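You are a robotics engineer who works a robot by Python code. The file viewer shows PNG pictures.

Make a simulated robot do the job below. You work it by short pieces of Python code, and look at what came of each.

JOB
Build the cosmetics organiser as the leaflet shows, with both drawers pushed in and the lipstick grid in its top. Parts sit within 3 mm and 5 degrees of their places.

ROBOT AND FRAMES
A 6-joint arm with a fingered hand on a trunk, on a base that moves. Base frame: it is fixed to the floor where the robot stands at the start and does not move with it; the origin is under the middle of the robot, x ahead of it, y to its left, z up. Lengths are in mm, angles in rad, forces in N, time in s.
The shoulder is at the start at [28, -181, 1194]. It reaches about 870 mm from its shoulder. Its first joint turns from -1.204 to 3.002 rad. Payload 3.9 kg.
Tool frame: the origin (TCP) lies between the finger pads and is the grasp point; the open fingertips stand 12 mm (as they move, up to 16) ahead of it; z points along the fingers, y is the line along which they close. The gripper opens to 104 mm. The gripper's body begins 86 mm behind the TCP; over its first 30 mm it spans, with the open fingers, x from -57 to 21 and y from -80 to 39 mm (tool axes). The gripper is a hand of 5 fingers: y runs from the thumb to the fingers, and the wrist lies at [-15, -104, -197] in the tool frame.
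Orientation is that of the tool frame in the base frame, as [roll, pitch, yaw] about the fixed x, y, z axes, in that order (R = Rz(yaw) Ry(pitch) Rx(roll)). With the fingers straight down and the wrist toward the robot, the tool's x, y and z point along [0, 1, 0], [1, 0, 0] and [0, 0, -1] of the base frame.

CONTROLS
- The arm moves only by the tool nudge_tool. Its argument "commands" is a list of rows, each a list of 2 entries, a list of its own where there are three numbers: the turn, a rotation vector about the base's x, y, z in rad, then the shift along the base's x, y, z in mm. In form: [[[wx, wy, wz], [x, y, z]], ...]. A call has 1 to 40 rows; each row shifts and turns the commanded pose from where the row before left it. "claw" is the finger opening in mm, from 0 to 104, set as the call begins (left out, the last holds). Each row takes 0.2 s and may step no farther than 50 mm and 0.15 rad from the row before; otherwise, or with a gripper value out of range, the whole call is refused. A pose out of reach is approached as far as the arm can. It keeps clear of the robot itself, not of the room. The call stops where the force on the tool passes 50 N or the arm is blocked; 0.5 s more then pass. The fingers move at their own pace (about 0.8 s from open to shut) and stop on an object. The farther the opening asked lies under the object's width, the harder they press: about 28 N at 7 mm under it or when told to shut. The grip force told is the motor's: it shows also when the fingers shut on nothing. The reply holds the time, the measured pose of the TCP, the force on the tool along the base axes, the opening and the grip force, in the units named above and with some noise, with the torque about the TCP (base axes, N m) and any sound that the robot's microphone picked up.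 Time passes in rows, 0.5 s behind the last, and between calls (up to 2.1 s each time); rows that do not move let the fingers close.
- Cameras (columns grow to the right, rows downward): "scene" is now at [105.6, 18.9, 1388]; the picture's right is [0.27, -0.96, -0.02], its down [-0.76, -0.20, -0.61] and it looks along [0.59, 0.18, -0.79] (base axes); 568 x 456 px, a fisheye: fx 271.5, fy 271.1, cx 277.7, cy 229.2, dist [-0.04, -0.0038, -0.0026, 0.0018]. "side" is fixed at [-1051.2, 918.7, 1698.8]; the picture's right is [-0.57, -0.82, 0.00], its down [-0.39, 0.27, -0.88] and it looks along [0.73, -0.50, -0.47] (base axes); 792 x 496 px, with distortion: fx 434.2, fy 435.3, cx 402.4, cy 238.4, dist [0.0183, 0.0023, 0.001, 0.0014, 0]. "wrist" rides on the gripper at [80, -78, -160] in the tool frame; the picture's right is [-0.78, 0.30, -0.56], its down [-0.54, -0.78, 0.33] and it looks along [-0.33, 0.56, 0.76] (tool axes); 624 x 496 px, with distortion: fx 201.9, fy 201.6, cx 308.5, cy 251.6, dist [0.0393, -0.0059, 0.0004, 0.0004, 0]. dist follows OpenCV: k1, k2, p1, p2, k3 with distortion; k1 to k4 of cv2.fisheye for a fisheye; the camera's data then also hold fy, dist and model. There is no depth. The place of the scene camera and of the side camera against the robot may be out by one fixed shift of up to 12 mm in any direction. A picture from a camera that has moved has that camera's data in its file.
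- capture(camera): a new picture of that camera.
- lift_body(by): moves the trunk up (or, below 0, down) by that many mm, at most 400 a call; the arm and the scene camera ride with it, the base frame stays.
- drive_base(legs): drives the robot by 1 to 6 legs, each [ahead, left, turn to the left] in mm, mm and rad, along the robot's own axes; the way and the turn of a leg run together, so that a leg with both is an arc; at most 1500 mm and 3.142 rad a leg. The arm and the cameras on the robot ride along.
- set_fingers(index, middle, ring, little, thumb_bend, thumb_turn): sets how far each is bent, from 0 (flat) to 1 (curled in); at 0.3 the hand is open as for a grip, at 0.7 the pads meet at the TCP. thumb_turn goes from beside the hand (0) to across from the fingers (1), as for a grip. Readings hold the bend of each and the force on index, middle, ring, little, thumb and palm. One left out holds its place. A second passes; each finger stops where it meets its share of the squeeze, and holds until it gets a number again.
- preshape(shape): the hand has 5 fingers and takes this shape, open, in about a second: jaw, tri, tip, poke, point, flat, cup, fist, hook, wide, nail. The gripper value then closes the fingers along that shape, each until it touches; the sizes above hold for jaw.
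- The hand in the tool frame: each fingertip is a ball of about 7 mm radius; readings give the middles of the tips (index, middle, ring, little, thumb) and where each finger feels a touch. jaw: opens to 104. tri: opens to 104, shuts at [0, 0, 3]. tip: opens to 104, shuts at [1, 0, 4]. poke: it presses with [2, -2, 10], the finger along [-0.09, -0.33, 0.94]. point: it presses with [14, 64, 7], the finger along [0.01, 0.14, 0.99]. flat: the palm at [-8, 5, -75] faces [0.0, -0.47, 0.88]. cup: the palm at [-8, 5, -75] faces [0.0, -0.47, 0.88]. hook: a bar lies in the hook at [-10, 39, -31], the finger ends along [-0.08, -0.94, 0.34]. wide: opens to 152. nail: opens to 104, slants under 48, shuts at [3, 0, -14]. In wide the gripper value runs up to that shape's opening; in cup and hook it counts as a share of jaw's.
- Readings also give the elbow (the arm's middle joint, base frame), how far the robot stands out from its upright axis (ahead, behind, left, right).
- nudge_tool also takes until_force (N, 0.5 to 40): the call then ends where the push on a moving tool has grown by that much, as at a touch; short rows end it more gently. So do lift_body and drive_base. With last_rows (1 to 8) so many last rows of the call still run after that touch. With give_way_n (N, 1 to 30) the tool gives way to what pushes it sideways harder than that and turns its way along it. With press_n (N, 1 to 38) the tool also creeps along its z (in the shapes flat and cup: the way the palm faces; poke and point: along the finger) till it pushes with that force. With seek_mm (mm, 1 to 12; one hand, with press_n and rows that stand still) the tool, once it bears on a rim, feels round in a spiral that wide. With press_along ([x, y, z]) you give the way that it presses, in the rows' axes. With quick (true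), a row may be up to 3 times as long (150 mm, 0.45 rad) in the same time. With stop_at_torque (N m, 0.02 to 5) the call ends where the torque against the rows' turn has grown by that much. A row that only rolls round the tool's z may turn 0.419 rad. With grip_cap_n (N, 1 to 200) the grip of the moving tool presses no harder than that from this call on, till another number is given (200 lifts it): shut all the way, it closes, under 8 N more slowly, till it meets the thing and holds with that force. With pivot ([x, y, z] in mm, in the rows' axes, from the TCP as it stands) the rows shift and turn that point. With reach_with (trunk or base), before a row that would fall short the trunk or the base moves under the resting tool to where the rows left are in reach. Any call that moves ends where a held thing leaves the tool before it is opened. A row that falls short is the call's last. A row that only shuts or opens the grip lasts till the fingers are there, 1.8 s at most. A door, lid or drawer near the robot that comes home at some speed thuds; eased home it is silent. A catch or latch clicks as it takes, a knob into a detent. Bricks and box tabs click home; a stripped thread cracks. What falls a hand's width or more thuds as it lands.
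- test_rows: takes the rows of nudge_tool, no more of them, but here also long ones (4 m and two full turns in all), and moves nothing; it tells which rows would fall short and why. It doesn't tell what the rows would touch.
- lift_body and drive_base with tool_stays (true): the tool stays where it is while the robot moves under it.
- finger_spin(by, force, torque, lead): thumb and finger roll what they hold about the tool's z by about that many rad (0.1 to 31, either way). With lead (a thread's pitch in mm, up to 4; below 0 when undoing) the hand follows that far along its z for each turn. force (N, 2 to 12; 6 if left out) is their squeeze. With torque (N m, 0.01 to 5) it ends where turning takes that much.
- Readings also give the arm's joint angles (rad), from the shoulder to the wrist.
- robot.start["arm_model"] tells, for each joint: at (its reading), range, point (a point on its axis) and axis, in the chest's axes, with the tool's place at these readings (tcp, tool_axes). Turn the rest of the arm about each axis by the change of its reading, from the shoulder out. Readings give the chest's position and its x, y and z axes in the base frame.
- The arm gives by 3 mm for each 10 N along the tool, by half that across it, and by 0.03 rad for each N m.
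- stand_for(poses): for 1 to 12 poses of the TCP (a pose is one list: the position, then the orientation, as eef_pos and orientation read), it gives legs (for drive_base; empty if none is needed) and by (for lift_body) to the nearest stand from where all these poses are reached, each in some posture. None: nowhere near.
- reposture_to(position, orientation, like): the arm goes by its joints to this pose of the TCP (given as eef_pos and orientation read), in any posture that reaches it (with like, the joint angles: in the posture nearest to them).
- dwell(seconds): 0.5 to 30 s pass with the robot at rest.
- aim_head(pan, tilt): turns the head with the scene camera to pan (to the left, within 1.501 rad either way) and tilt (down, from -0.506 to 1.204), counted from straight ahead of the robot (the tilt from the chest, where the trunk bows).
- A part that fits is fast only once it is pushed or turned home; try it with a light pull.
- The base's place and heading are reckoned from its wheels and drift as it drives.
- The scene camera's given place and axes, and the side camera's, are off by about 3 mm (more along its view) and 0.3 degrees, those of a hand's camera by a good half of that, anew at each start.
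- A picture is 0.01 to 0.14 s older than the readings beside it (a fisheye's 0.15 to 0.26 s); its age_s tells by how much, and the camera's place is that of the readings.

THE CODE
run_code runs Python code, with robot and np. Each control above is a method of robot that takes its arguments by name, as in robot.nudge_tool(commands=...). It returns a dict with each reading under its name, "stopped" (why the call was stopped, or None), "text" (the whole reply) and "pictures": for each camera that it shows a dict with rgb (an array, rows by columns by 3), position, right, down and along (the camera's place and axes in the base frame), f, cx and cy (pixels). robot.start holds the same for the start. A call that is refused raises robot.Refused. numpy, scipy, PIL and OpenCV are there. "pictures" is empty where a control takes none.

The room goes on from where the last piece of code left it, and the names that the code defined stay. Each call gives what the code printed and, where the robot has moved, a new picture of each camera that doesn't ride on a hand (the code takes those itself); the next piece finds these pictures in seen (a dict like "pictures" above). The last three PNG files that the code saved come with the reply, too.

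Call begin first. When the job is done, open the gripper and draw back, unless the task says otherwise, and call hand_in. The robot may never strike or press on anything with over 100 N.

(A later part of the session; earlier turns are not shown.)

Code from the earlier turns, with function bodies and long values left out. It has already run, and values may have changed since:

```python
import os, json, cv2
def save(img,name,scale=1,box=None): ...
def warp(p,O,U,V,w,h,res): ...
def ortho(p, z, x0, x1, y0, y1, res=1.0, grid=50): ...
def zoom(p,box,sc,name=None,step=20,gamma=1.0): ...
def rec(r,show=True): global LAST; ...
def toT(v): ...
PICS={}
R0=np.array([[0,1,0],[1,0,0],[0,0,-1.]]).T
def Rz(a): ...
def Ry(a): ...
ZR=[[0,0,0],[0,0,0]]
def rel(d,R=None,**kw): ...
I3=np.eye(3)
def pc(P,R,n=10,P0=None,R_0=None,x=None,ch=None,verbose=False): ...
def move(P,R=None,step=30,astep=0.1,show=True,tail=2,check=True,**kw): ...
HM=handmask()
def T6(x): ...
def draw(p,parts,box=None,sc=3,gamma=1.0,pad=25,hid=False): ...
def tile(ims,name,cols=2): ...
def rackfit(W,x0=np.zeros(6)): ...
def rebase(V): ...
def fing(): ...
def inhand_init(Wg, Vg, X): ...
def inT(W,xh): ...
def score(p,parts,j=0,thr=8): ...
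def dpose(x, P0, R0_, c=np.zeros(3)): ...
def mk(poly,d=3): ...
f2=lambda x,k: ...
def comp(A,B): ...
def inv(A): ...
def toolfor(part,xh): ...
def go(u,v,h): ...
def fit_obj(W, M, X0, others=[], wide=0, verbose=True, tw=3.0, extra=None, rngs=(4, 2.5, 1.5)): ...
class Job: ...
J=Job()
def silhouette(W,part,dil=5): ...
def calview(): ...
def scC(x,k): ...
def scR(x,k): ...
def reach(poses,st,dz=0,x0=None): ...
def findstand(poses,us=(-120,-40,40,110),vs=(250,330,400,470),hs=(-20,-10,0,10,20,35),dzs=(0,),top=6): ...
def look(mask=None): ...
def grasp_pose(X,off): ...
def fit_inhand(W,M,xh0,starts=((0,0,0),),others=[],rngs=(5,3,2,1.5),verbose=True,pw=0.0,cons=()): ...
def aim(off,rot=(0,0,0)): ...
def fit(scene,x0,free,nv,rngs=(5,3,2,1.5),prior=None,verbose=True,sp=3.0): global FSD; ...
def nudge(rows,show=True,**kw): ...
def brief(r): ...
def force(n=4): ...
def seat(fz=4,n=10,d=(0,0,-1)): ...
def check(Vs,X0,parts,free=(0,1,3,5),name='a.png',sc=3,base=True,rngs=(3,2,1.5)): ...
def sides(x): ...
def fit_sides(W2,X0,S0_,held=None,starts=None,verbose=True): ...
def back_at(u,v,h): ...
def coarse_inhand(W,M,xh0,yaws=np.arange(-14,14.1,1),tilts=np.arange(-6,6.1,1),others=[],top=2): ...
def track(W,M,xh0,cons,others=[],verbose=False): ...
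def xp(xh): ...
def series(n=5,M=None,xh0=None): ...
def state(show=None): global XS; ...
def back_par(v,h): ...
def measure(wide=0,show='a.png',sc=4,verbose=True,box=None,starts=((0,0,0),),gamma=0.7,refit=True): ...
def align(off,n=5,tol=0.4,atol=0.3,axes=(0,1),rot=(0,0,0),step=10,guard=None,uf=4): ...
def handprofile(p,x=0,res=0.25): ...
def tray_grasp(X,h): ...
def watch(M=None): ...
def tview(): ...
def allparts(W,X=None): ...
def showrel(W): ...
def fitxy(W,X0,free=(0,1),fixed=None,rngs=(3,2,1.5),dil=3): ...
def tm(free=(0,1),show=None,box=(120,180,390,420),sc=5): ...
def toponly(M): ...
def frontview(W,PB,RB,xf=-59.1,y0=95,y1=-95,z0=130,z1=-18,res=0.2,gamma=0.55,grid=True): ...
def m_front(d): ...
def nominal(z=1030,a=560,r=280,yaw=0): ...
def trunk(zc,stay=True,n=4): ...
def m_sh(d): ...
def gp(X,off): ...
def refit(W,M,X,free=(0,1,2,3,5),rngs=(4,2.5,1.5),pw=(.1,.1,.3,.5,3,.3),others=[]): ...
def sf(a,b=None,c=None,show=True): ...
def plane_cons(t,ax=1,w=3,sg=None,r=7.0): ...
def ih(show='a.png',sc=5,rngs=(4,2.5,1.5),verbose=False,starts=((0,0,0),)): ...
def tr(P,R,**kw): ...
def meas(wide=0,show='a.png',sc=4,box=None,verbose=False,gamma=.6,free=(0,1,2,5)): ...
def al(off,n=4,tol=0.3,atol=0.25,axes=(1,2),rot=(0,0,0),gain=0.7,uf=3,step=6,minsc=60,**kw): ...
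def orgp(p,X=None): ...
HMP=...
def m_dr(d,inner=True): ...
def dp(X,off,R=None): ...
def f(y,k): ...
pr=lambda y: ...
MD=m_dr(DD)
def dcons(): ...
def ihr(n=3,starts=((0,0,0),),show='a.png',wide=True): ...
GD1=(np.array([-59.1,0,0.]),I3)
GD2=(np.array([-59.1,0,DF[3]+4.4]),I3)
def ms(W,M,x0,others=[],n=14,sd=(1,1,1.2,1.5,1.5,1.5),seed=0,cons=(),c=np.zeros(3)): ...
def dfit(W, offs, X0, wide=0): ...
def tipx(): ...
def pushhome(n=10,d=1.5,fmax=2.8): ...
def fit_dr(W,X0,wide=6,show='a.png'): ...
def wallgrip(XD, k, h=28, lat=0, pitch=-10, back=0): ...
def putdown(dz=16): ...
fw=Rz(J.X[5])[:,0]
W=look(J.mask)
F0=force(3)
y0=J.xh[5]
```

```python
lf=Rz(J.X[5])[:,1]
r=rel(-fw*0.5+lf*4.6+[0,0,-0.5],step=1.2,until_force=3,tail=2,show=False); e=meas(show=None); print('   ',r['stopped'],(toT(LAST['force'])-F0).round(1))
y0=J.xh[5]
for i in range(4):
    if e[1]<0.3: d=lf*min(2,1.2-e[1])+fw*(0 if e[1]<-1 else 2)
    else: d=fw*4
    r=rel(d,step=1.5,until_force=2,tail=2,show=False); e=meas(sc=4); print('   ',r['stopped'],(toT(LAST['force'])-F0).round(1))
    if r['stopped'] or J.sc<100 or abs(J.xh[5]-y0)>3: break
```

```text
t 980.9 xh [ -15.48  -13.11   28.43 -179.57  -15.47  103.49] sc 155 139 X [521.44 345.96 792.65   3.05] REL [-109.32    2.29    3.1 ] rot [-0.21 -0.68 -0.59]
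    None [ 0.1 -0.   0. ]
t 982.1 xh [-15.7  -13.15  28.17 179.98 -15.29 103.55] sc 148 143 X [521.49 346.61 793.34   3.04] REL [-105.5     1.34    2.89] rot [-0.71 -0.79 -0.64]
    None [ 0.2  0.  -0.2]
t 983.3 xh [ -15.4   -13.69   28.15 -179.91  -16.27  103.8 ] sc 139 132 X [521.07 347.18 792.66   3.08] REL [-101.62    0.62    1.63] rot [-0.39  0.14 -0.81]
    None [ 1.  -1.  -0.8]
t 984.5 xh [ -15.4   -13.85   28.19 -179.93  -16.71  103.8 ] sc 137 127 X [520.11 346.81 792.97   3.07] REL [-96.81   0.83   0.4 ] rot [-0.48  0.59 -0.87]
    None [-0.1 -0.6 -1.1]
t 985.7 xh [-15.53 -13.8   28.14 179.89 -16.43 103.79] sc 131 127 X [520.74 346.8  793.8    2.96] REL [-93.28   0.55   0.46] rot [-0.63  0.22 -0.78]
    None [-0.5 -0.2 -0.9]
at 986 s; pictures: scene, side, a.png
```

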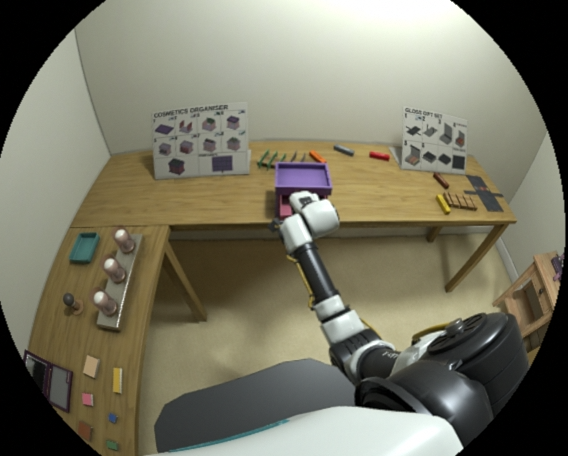

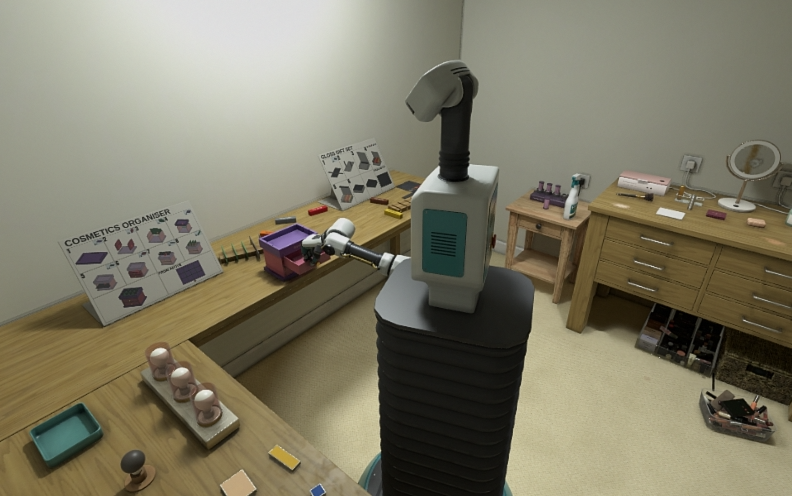

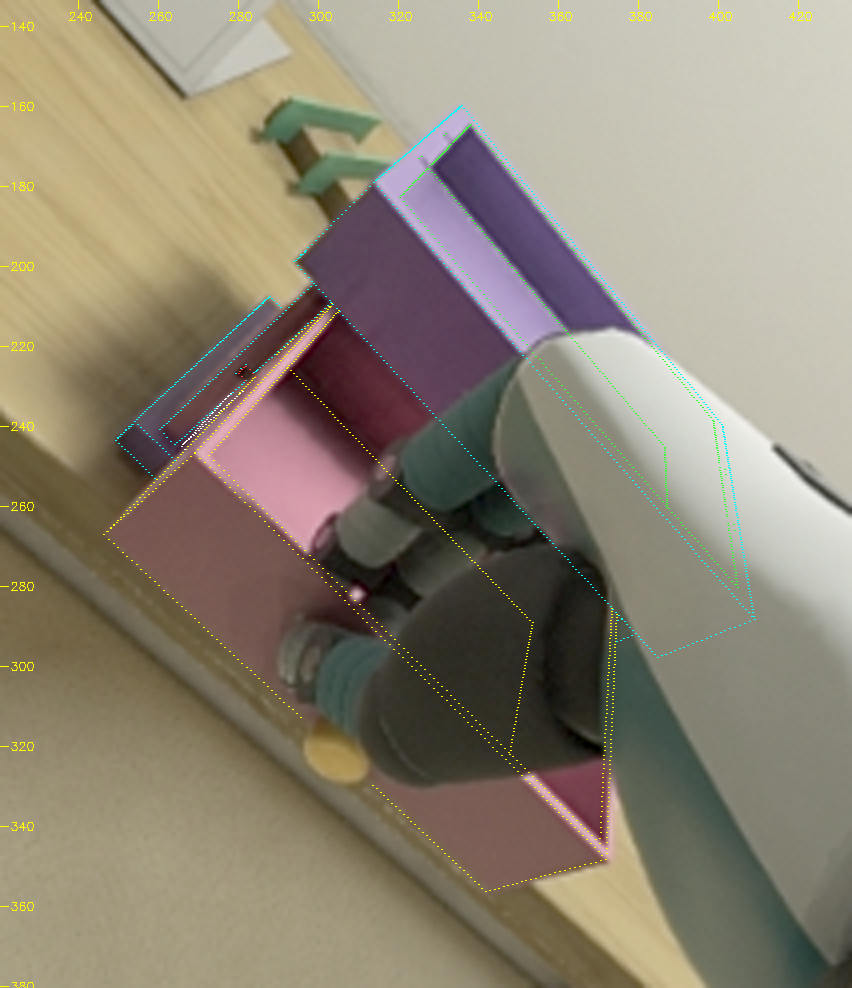

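```python
for d in (fw*13-lf*1.2+[0,0,0.5],fw*14,fw*14):
    r=rel(d,step=2.5,until_force=2.5,tail=2,show=False); F=force(3)-F0; e=meas(sc=4); print('   ',r['stopped'],F.round(1))
    if r['stopped'] or J.sc<70 or -F[0]>2.5: break
```

```text
t 988.8 xh [ -15.35  -13.89   28.09 -179.83  -16.7   103.9 ] sc 131 143 X [520.53 346.05 792.9    3.  ] REL [-80.19   0.11   1.25] rot [-0.41  0.6  -0.89]
    None [-0.6 -0.2 -0.1]
t 991.3 xh [ -15.16  -13.61   27.71 -179.7   -16.82  102.97] sc 119 148 X [519.9  346.69 792.95   2.99] REL [-65.51   1.36   1.19] rot [-0.48  0.82  0.  ]
    None [-0.8 -0.6 -0.7]
t 993.8 xh [ -15.11  -13.87   27.18 -179.98  -16.71  103.33] sc 115 158 X [519.94 346.6  793.11   3.1 ] REL [-51.97   0.84   1.65] rot [-0.68  0.72 -0.4 ]
    None [-0.4  1.  -0.7]
at 994 s; pictures: scene, side, a.png
```

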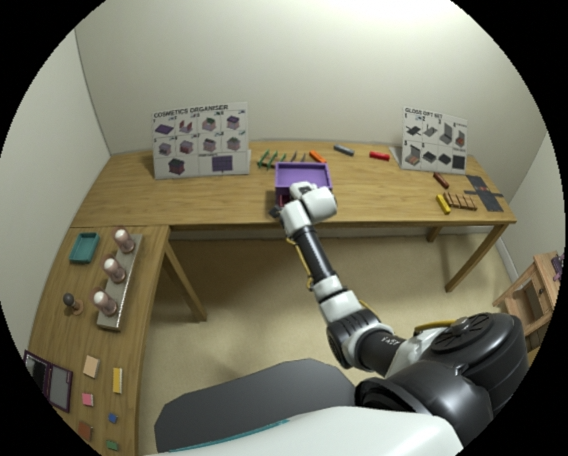

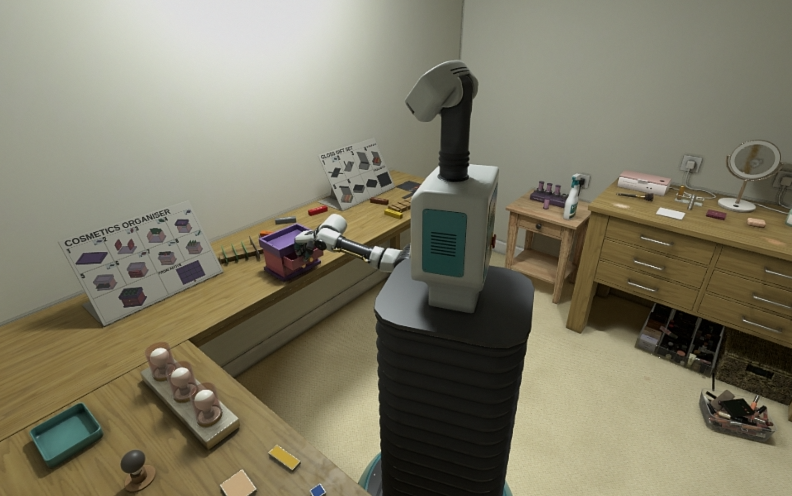

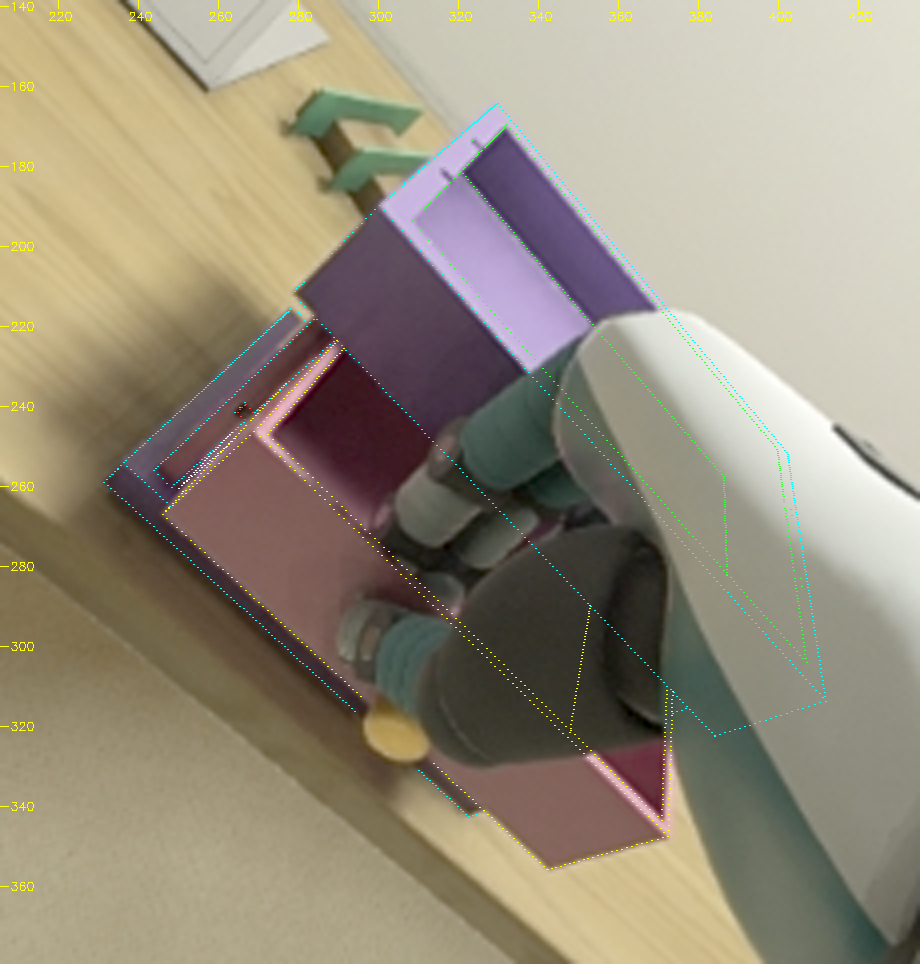

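```python
XS=np.r_[J.X[:3],0,0,J.X[5]]
rel((0,0,-3),step=1.5,show=False)
nudge([ZR]*4,claw=20); fing()
r=rel(-fw*5+[0,0,32],step=4,until_force=3)
r=rel(-fw*45+[0,0,5],step=10,until_force=3)
rec(robot.preshape(shape='poke'),False)
RK=Rz(XS[5])@Ry(-50)@R0; T=np.array([2.5,0.3,2.8])
P=orgp((-165,0,67),XS)-RK@T; print(P,pc(P,RK)); tr(P,RK)
move(P,RK,step=10,astep=0.08,until_force=4,tail=3); fing()
J.fixed=J.fixed[:3]
W=look(HMP); y=dfit(W,[(2,0,0),(-52,0.5,0)],XS)
```

```text
t 996.5 P [411.2 358.1 870.4] rpy [ -4.2 -15.   16.6] F [0.2 0.3 0.5] M [ 0.03 -0.02  0.03] gap 21.7 gf 0.1 stop 
tips [[5.9, 16.0, 3.8], [-11.1, 17.0, 3.6], [-26.1, 17.4, 0.1], [-42.2, 19.0, -12.5], [-0.8, -18.0, 2.9]] ff [0.1, 0.2, 0.1, 0.0, 0.0, 0.1] bend [0.62, 0.63, 0.63, 0.62, 0.62, 1.0]
t 998.9 P [406.4 357.  900.9] rpy [ -4.2 -15.   16.6] F [-0.1 -1.2 -0.3] M [ 0.   -0.02 -0.01] gap 21.7 gf 0.1 stop 
t 1001.3 P [360.  354.  908.5] rpy [ -4.  -15.   16.5] F [ 0.4  0.2 -0.3] M [ 0.04 -0.02 -0.01] gap 21.7 gf 0.0 stop 
[352.98 335.05 861.68] {'err': 0.19, 'mar': 0.49, 'sv': 35.13, 'ez': 962.0, 'x': array([-0.02,  0.23,  1.32, -1.87, -0.41,  2.17]), 'elbow': array([-129.,  169.,  968.])}
every row is in reach
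fingertips at the last pose, as now bent (base frame): [[250.0, 423.0, 864.0], [214.0, 398.0, 890.0], [214.0, 381.0, 889.0], [213.0, 367.0, 892.0], [215.0, 421.0, 886.0]]
t 1006.3 P [353.7 331.5 862.5] rpy [ -0.1 -49.8   2.9] F [ 0.6  0.6 -1.1] M [-0.02  0.05  0.01] gap 0.2 gf 0.1 stop 
tips [[3.0, 1.0, 2.9], [-8.5, -4.2, -46.9], [-24.7, -7.1, -54.9], [-36.9, -9.0, -60.9], [5.1, -3.1, -41.5]] ff [0.0, 0.0, 0.0, 0.0, 0.0, 0.0] bend [0.71, 0.93, 0.95, 0.96, 1.0, 1.0]
n 663 med 0.1 per [(369, 0.12), (18, 0.27), (121, 0.08), (155, 0.07)]
[523.3  347.82 792.49   0.05   0.03   3.14  -6.54  -0.24  -1.22 -49.71   3.27  -1.07] [0.75 0.29 0.26 0.71 0.23 0.35]
at 1006 s; pictures: scene, side, a.png
```

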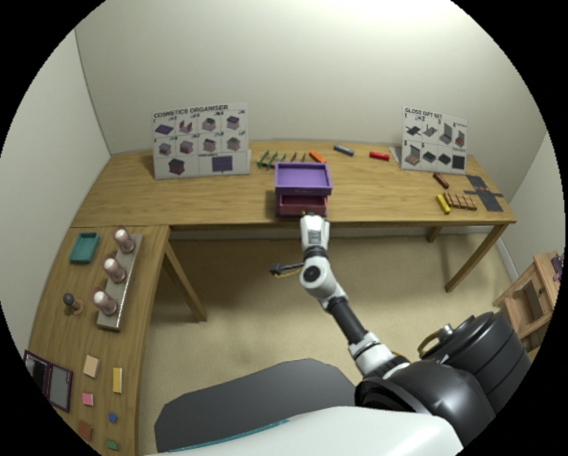

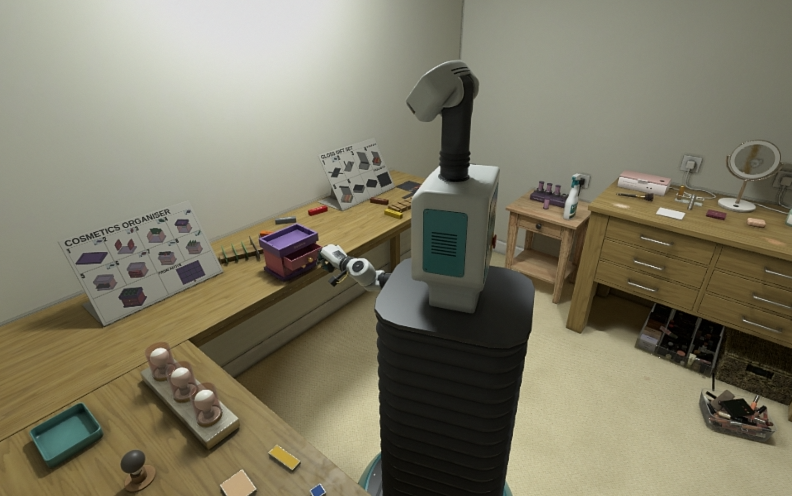

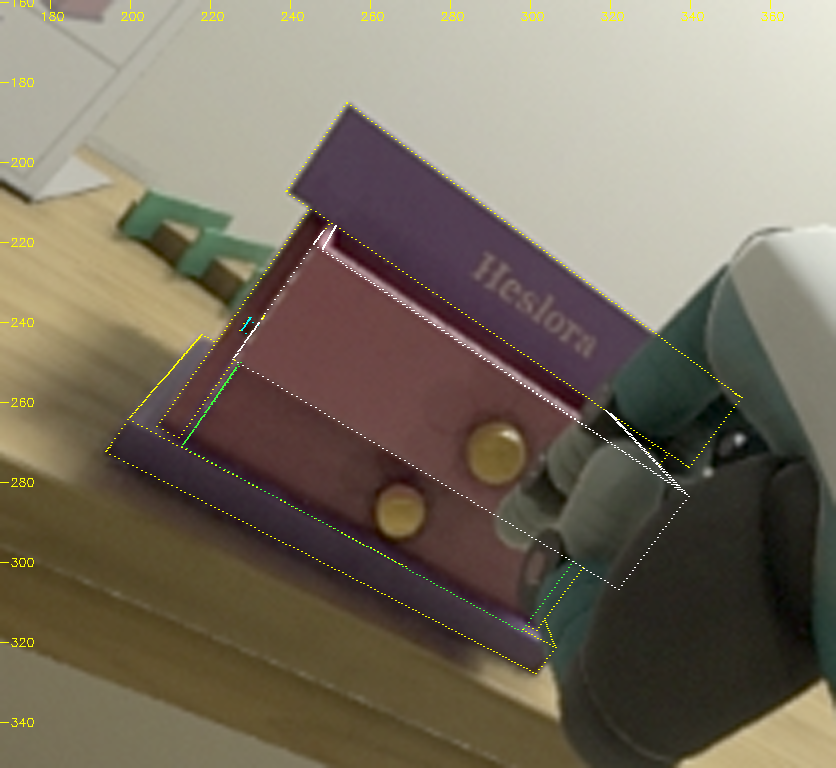

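```python
J.X=np.r_[(y[:3]+XS[:3])/2+[0,0.5,0],0,0,y[5]]; fw=Rz(J.X[5])[:,0]; T=np.array(LAST['fingertips'][0])
move(orgp((-143,3,66.5))-RK@T,RK,step=6,until_force=3,show=False)
F0=force(3)
r=rel(fw*52+Rz(J.X[5])@[0,-1.5,0],step=2.5,until_force=3,tail=1,show=False); print(r['stopped'],(force(3)-F0).round(1),tipx(),LAST['finger forces'][0])
if not r['stopped']: pushhome()
rel(-fw*45,step=8,show=False,tail=3)
W=look(HMP); y=dfit(W,[(2,0,0),(2,0,0)],J.X)
```

```text
None [-1.4  0.7 -0.6] [-91.23   1.5   66.69] 0.0
[-0.6  1.3 -0.2] [-89.73   1.5   66.69] 0.2 []
[-1.6  1.7 -0.1] [-88.98   0.9   65.49] 0.3 []
[-0.6  1.5 -0.3] [-87.48   0.9   65.49] 0.2 []
[-0.7  0.6 -0.1] [-85.5    1.8   65.75] 0.0 []
[-2.1  1.1 -0.8] [-84.28   0.4   65.72] 1.9 []
[-6.5 -0.1 -0.8] [-83.19   0.1   65.54] 5.2 []
n 892 med 0.14 per [(415, 0.14), (114, 0.16), (187, 0.13), (176, 0.12)]
[519.13 345.77 792.97   0.05   0.03   3.12   4.34   0.25   0.25   7.26   1.61  -2.37] [0.36 0.23 0.42 0.67 0.22 0.31]
at 1027 s; pictures: scene, side, a.png
```

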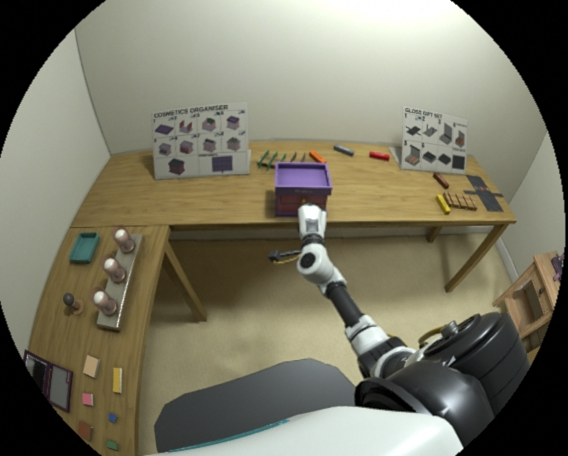

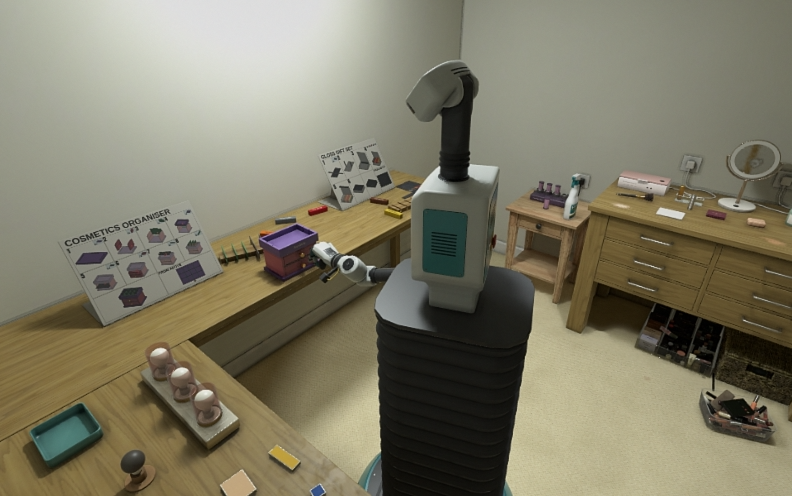

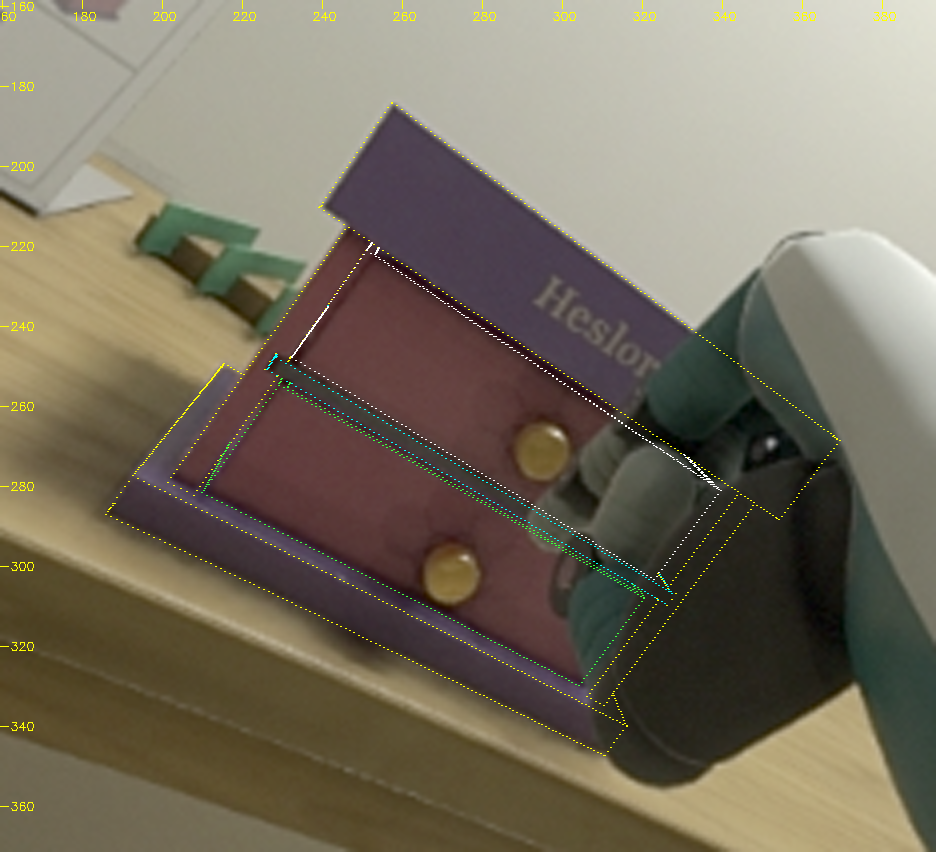

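```python
XS=np.r_[y[:3],0,0,y[5]]; J.X=XS.copy()
Vs=[]
for off,R in (((-135,-70,60),Rz(3)@Ry(-15)@R0),((-140,-60,70),Rz(45)@Ry(-35)@R0),((-135,60,70),Rz(-25)@Ry(-35)@R0)):
    P=orgp(off); o=pc(P,R); print(o)
    if o['err']>1: continue
    r=move(P,R,step=20,until_force=4,tail=3); W=look(HMP); Vs.append(W)
PICS['chk']=Vs
ims=[]
for W in Vs:
    X=fit_obj(W,J.fixed,XS,tw=8,verbose=False,others=[(*MD,*comp(T6(XS),GD1)),(*MD,*comp(T6(XS),GD2))]); W['X']=X
    ims.append(draw(W,[(*m,*comp(T6(X),o)) for m,o in J.fixed]+[(*MD,*comp(T6(X),(g[0]+[2,0,0],I3))) for g in (GD1,GD2)],sc=3.5 if False else 3,gamma=.6,pad=10))
tile(ims,'a.png',2)
```

```text
{'err': 0.11, 'mar': 0.6, 'sv': 34.46, 'ez': 969.38, 'x': array([ 0.18,  0.3 ,  1.52, -0.11, -0.87,  0.52]), 'elbow': array([-63., 175., 984.])}
t 1030.6 P [389.6 266.4 853.9] rpy [  0.1 -15.    3. ] F [ 0.1  1.  -0.9] M [-0.02 -0.01  0.03] gap 0.2 gf 0.0 stop 
{'err': 0.11, 'mar': 0.73, 'sv': 46.81, 'ez': 984.21, 'x': array([ 0.07,  0.68,  1.5 ,  1.52, -0.48, -0.9 ]), 'elbow': array([ -49.,   60., 1035.])}
t 1033.2 P [383.7 277.  864.1] rpy [ -0.1 -34.9  45.2] F [-0.4  1.  -0.5] M [-0.03  0.02  0.01] gap 0.2 gf 0.0 stop 
{'err': 0.12, 'mar': 0.28, 'sv': 41.36, 'ez': 966.5, 'x': array([ 0.36, -0.13,  1.03, -1.44, -0.94,  1.58]), 'elbow': array([-73., 326., 992.])}
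t 1038.8 P [385.1 396.7 863.5] rpy [  0.3 -34.6 -24.8] F [ 0.3  1.2 -1.2] M [-0.01 -0.02 -0.01] gap 0.2 gf 0.0 stop
at 1039 s; pictures: scene, side, a.png
```

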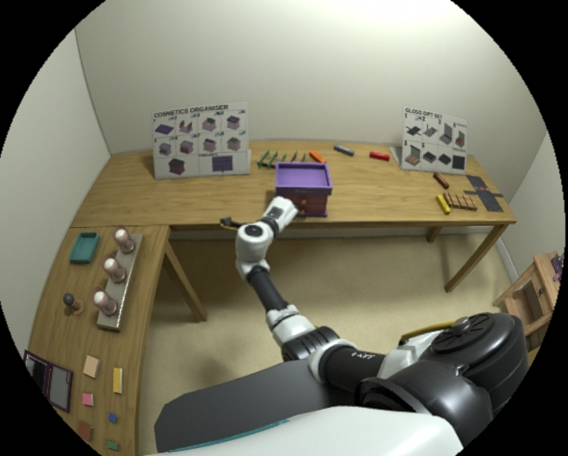

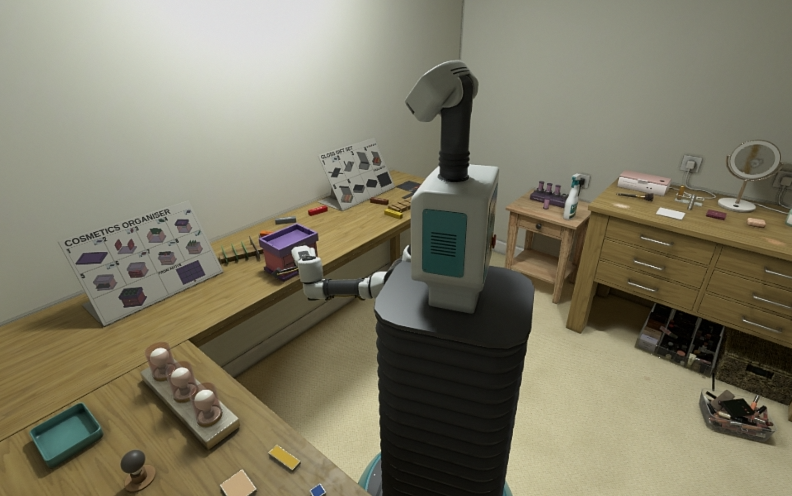

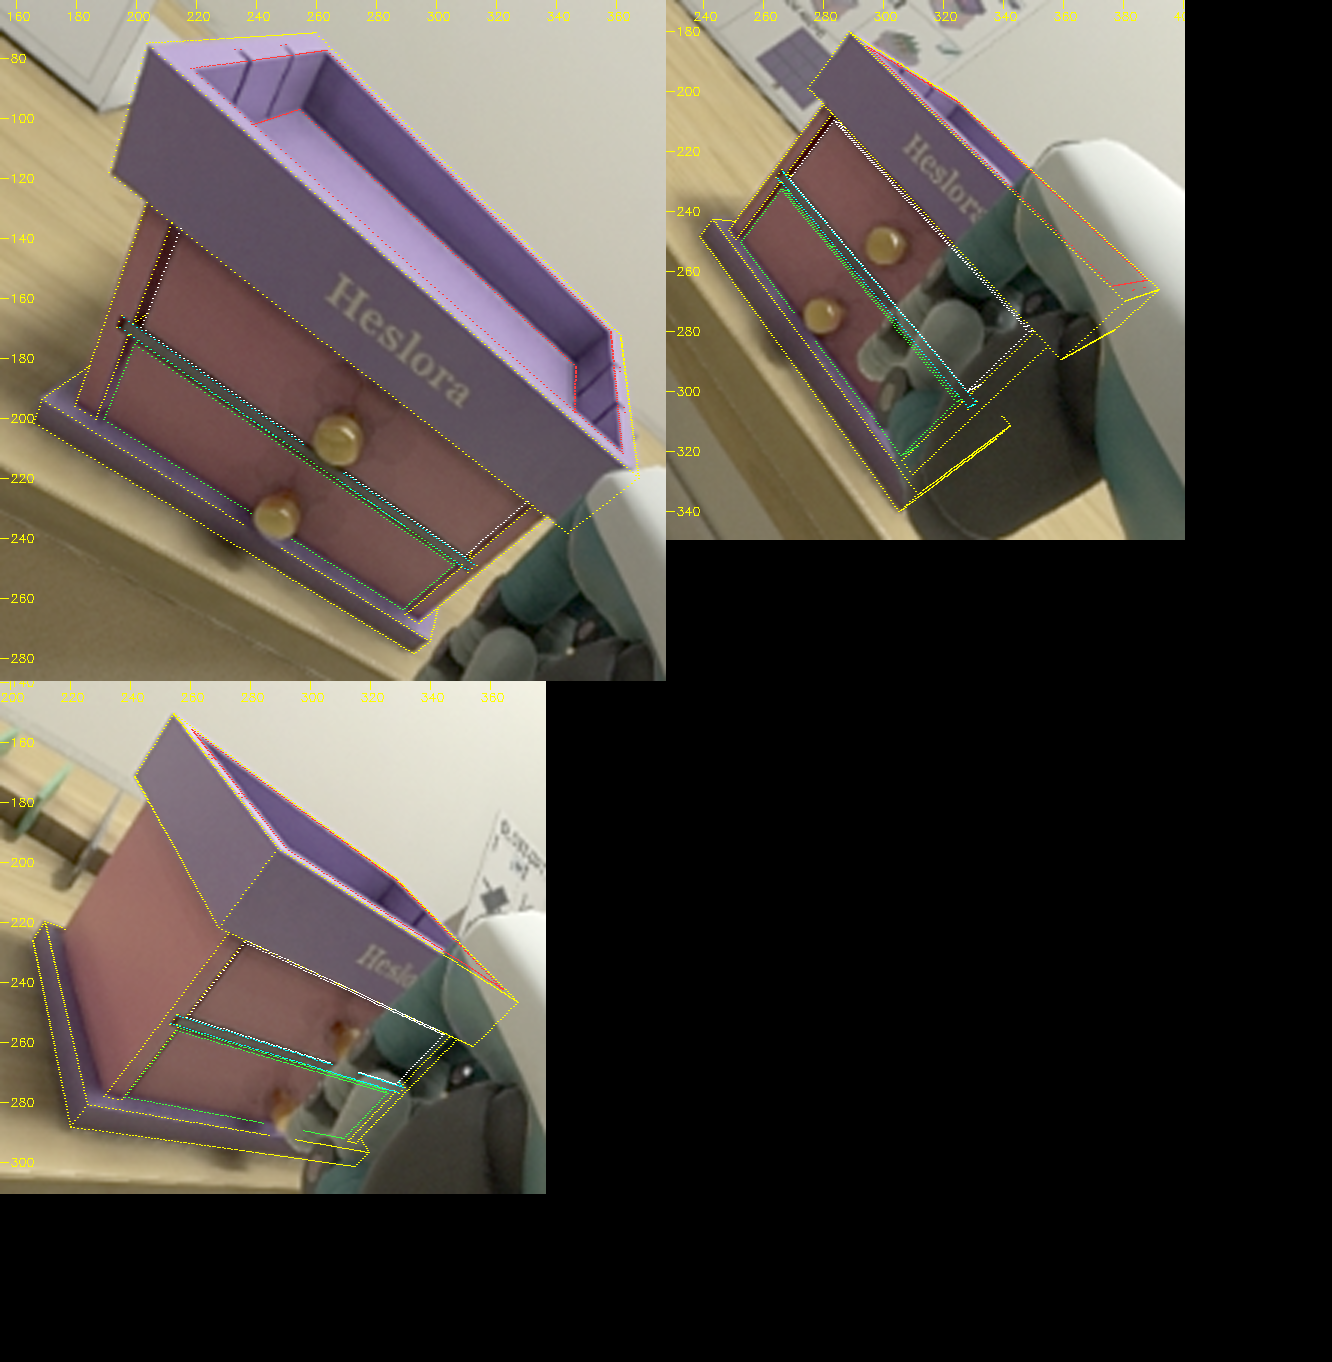

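```python
W=Vs[0]; P_,R_=T6(W['X']); print(R_.T@(W['position']-P_))
def topview(W,P_,R_,z,x0,x1,y0,y1,res=0.1,gamma=.55,st=5):
    im=warp(W,P_+R_@[x1,y1,z],-R_[:,1],-R_[:,0],int((y1-y0)/res),int((x1-x0)/res),res); im=(255*(im/255.)**gamma).clip(0,255).astype(np.uint8).copy()
    for x_ in range(int(np.ceil(x0/st)*st),int(x1)+1,st):
        i=int((x1-x_)/res); cv2.line(im,(0,i),(14,i),(0,255,255),1); cv2.putText(im,str(x_),(16,i+4),0,0.4,(255,255,0),1); cv2.line(im,(im.shape[1]-14,i),(im.shape[1],i),(0,255,255),1)
    for y_ in range(int(np.ceil(y0/10)*10),int(y1)+1,10):
        j=int((y1-y_)/res); cv2.line(im,(j,0),(j,10),(0,255,255),1); cv2.putText(im,str(y_),(j-8,22),0,0.4,(255,255,0),1)
    return im
save(np.vstack([topview(W,P_,R_,z,-72,-42,-90,90,res=0.1) for z in (0,46.7)]),'a.png')
```

```text
[-250.65   12.05  193.45]
at 1039 s; pictures: a.png
```

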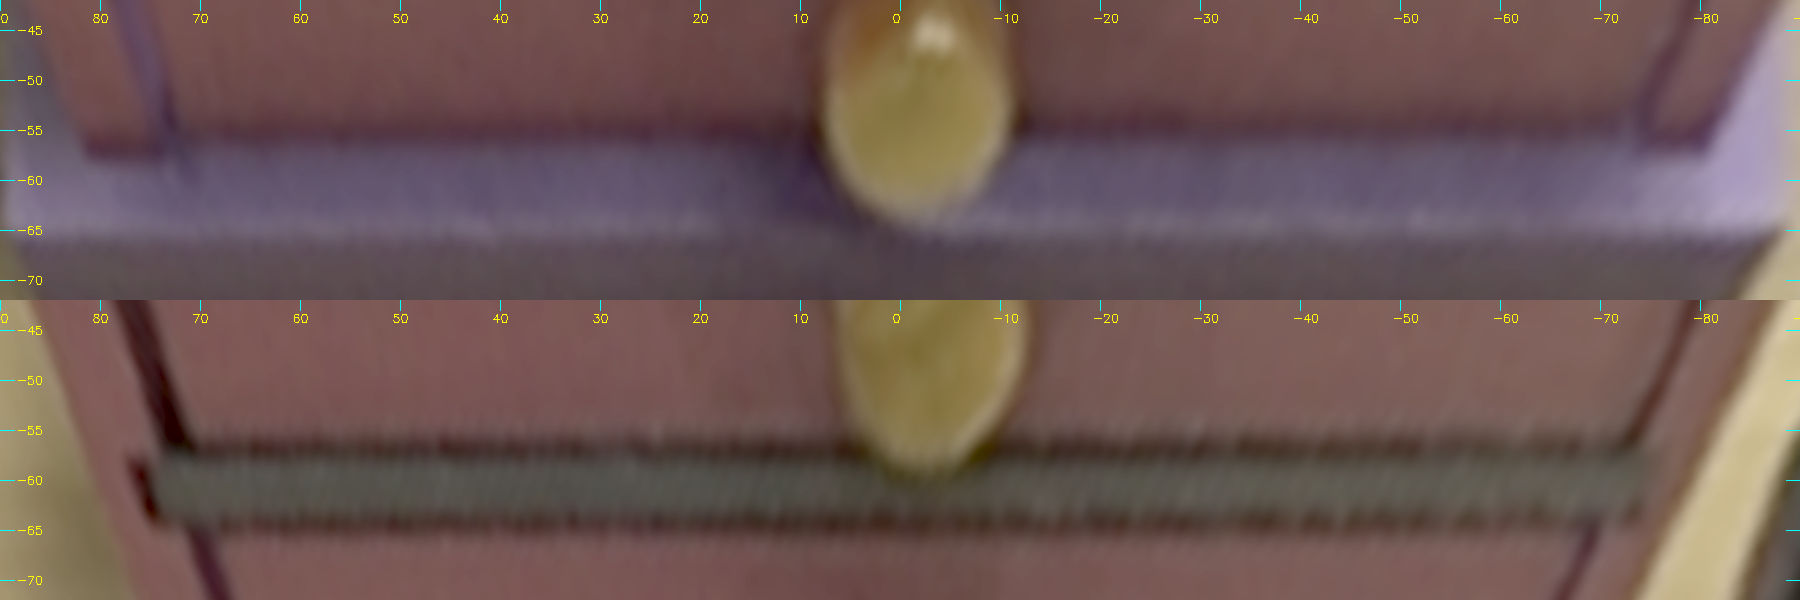

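```python
move(orgp((-190,30,170)),Rz(10)@Ry(-15)@R0,step=20,show=False)
rec(robot.preshape(shape='tip'),False); nudge([ZR]*3,claw=16,show=False)
move(*nominal(1020))
O=XS[:3]
poses=[(np.array([775,335,815.]),Rz(70)@R0),(np.array([790,480,815.]),Rz(70)@R0),(np.array([780,400,980.]),Rz(70)@R0),(O+[-20,0,125],Rz(3)@R0),(O+[20,0,180],Rz(3)@R0),(O+[0,-40,125],Rz(93)@R0),(O+[0,40,160],Rz(93)@R0)]
res=findstand(poses,us=(-60,-20,20,60,100),vs=(330,400,460),hs=(10,20,30,40),top=12)
```

```text
t 1045.8 P [ 355.9  378.9 1022.3] rpy [-0.  -0.3 26.1] F [-0.9  0.2  0.8] M [-0.   -0.01  0.03] gap 13.9 gf 0.0 stop
at 1046 s; pictures: scene, side
```

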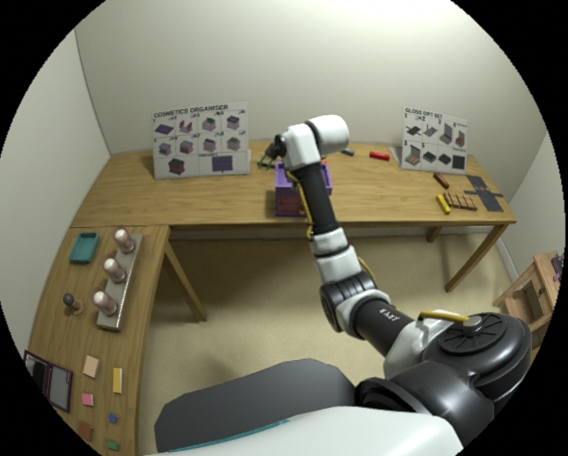

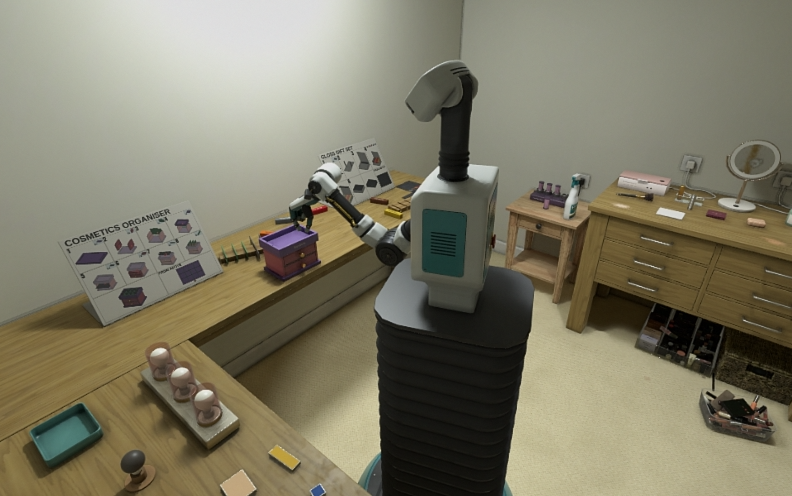

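```python
pr_=poses[:3]
print('rack'); res=findstand(pr_,us=(60,100,130),vs=(330,400,460),hs=(15,25,35,45),dzs=(0,-60),top=6)
print('tray0'); res=findstand(poses[3:5],us=(-80,-40,0,40,80,110),vs=(400,460),hs=(5,15,25),top=8)
print('tray90'); res=findstand(poses[5:],us=(-80,-40,0,40,80,110),vs=(400,460),hs=(5,15,25),top=8)
for st in ((110,460,25),(110,400,25),(80,460,25)):
    print(st,[(round(o['err']),round(o['mar'],2),round(o['sv'])) for o in reach(poses,st)[3]])
```

```text
rack
(130, 330, 45, 0, np.float64(0.61), 86, array([ 0.14,  0.73,  1.42,  1.09, -1.04, -0.63]), array([ 469.,   99., 1051.]))
(100, 330, 45, -60, np.float64(0.47), 83, array([ 0.24,  0.81,  1.42,  1.13, -1.15, -0.59]), array([ 466.,  101., 1015.]))
(130, 400, 35, 0, np.float64(0.48), 80, array([ 0.32,  0.62,  1.28,  1.06, -1.19, -0.85]), array([ 446.,  164., 1044.]))
(130, 460, 35, 0, np.float64(0.59), 77, array([ 0.24,  0.76,  1.26,  1.24, -1.15, -0.93]), array([ 445.,  181., 1064.]))
(130, 330, 45, -60, np.float64(0.5), 77, array([ 0.11,  0.86,  1.58,  1.14, -1.09, -0.48]), array([ 482.,   70., 1018.]))
(130, 400, 35, -60, np.float64(0.37), 92, array([ 0.3 ,  0.71,  1.46,  1.1 , -1.27, -0.7 ]), array([451., 139., 999.]))
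tray0
(-80, 460, 15, 0, np.float64(0.44), 131, array([ 0.34,  0.04,  1.75, -0.09, -1.44,  0.2 ]), array([114., 311., 987.]))
(-80, 460, 25, 0, np.float64(0.43), 108, array([ 0.17,  0.32,  1.9 ,  0.06, -1.47,  0.45]), array([126., 239., 986.]))
(-80, 400, 25, 0, np.float64(0.42), 124, array([ 0.27,  0.1 ,  1.83, -0.14, -1.48,  0.36]), array([125., 259., 980.]))
(-40, 460, 15, 0, np.float64(0.4), 119, array([ 0.24,  0.  ,  1.9 , -0.12, -1.49,  0.18]), array([120., 313., 974.]))
(-40, 460, 25, 0, np.float64(0.37), 92, array([ 0.06,  0.31,  2.04,  0.03, -1.5 ,  0.47]), array([134., 230., 977.]))
(-40, 400, 25, 0, np.float64(0.36), 112, array([ 0.17,  0.05,  1.96, -0.19, -1.52,  0.35]), array([130., 262., 969.]))
(0, 460, 15, 0, np.float64(0.34), 106, array([ 0.13, -0.04,  2.04, -0.16, -1.52,  0.16]), array([124., 320., 966.]))
(0, 460, 25, 0, np.float64(0.33), 77, array([-0.04,  0.27,  2.17, -0.01, -1.53,  0.48]), array([139., 227., 970.]))
tray90
(0, 460, 25, 0, np.float64(0.33), 74, array([ 0.11,  0.91,  1.8 ,  1.48, -1.44, -0.97]), array([ 246.,   86., 1091.]))
(40, 460, 25, 0, np.float64(0.42), 55, array([-0.09,  1.08,  1.96,  1.57, -1.23, -0.9 ]), array([ 266.,   43., 1132.]))
(-40, 460, 25, 0, np.float64(0.27), 85, array([ 0.3 ,  0.79,  1.61,  1.38, -1.58, -1.05]), array([ 234.,  129., 1075.]))
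(-80, 400, 5, 0, np.float64(0.24), 64, array([ 0.91,  0.04,  0.92,  0.69, -1.76, -1.41]), array([ 227.,  231., 1108.]))
(-80, 460, 25, 0, np.float64(0.24), 83, array([ 0.48,  0.69,  1.39,  1.27, -1.67, -1.17]), array([ 227.,  171., 1076.]))
(110, 400, 25, 0, np.float64(0.22), 49, array([-0.2 ,  0.95,  2.25,  1.33, -1.24, -0.66]), array([ 304.,   -8., 1097.]))
(80, 400, 25, 0, np.float64(0.22), 62, array([-0.08,  0.86,  2.15,  1.33, -1.36, -0.72]), array([ 286.,   18., 1073.]))
(-80, 400, 25, 0, np.float64(0.22), 93, array([ 0.53,  0.54,  1.42,  1.13, -1.7 , -1.1 ]), array([ 232.,  157., 1059.]))
(110, 460, 25) [(0, np.float64(0.72), 56), (0, np.float64(0.58), 34), (0, np.float64(0.39), 94), (0, np.float64(0.06), 61), (0, np.float64(0.04), 49), (10, np.float64(0.34), 0), (0, np.float64(0.2), 47)]
(110, 400, 25) [(0, np.float64(0.74), 61), (3, np.float64(0.32), 6), (0, np.float64(0.4), 98), (0, np.float64(0.02), 77), (0, np.float64(0.15), 73), (0, np.float64(0.26), 49), (0, np.float64(0.22), 66)]
(80, 460, 25) [(4, np.float64(0.38), 8), (20, np.float64(0.61), 7), (0, np.float64(0.43), 76), (0, np.float64(0.13), 65), (0, np.float64(0.12), 54), (0, np.float64(0.4), 24), (0, np.float64(0.31), 59)]
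at 1046 s; pictures: none, as the robot has not moved
```

```python
go(105,375,38)
R70=Rz(72)@R0
print(pc([800,380,960],R70))
move([780,400,1010],R70,show=False); move([800,380,930],R70,until_force=5,tail=3)
W=look(HM); PICS['s0']=W
save(np.hstack([zoom(W,(60,120,400,440),2.5,gamma=.8),cv2.resize(ortho(W,808,640,920,260,540,res=0.35),(800,800))]),'a.png')
```

```text
t 1049.8 P [ 719.3  506.1 1021.2] rpy [ 0.  -0.3 38.3] F [ 0.3 -0.6  0.8] M [ 0.    0.   -0.03] gap 13.9 gf 0.0 stop 
base [102.3 381.   38.8]
{'err': 0.02, 'mar': 0.36, 'sv': 84.89, 'ez': 1032.49, 'x': array([ 0.6 ,  0.66,  1.33,  1.01, -1.46, -0.68]), 'elbow': array([ 486.,  192., 1089.])}
t 1056.2 P [797.1 381.2 930. ] rpy [ 0.2 -0.1 72.2] F [0.5 0.4 0.6] M [-0.    0.02  0.02] gap 13.9 gf 0.1 stop
at 1056 s; pictures: scene, side, a.png
```

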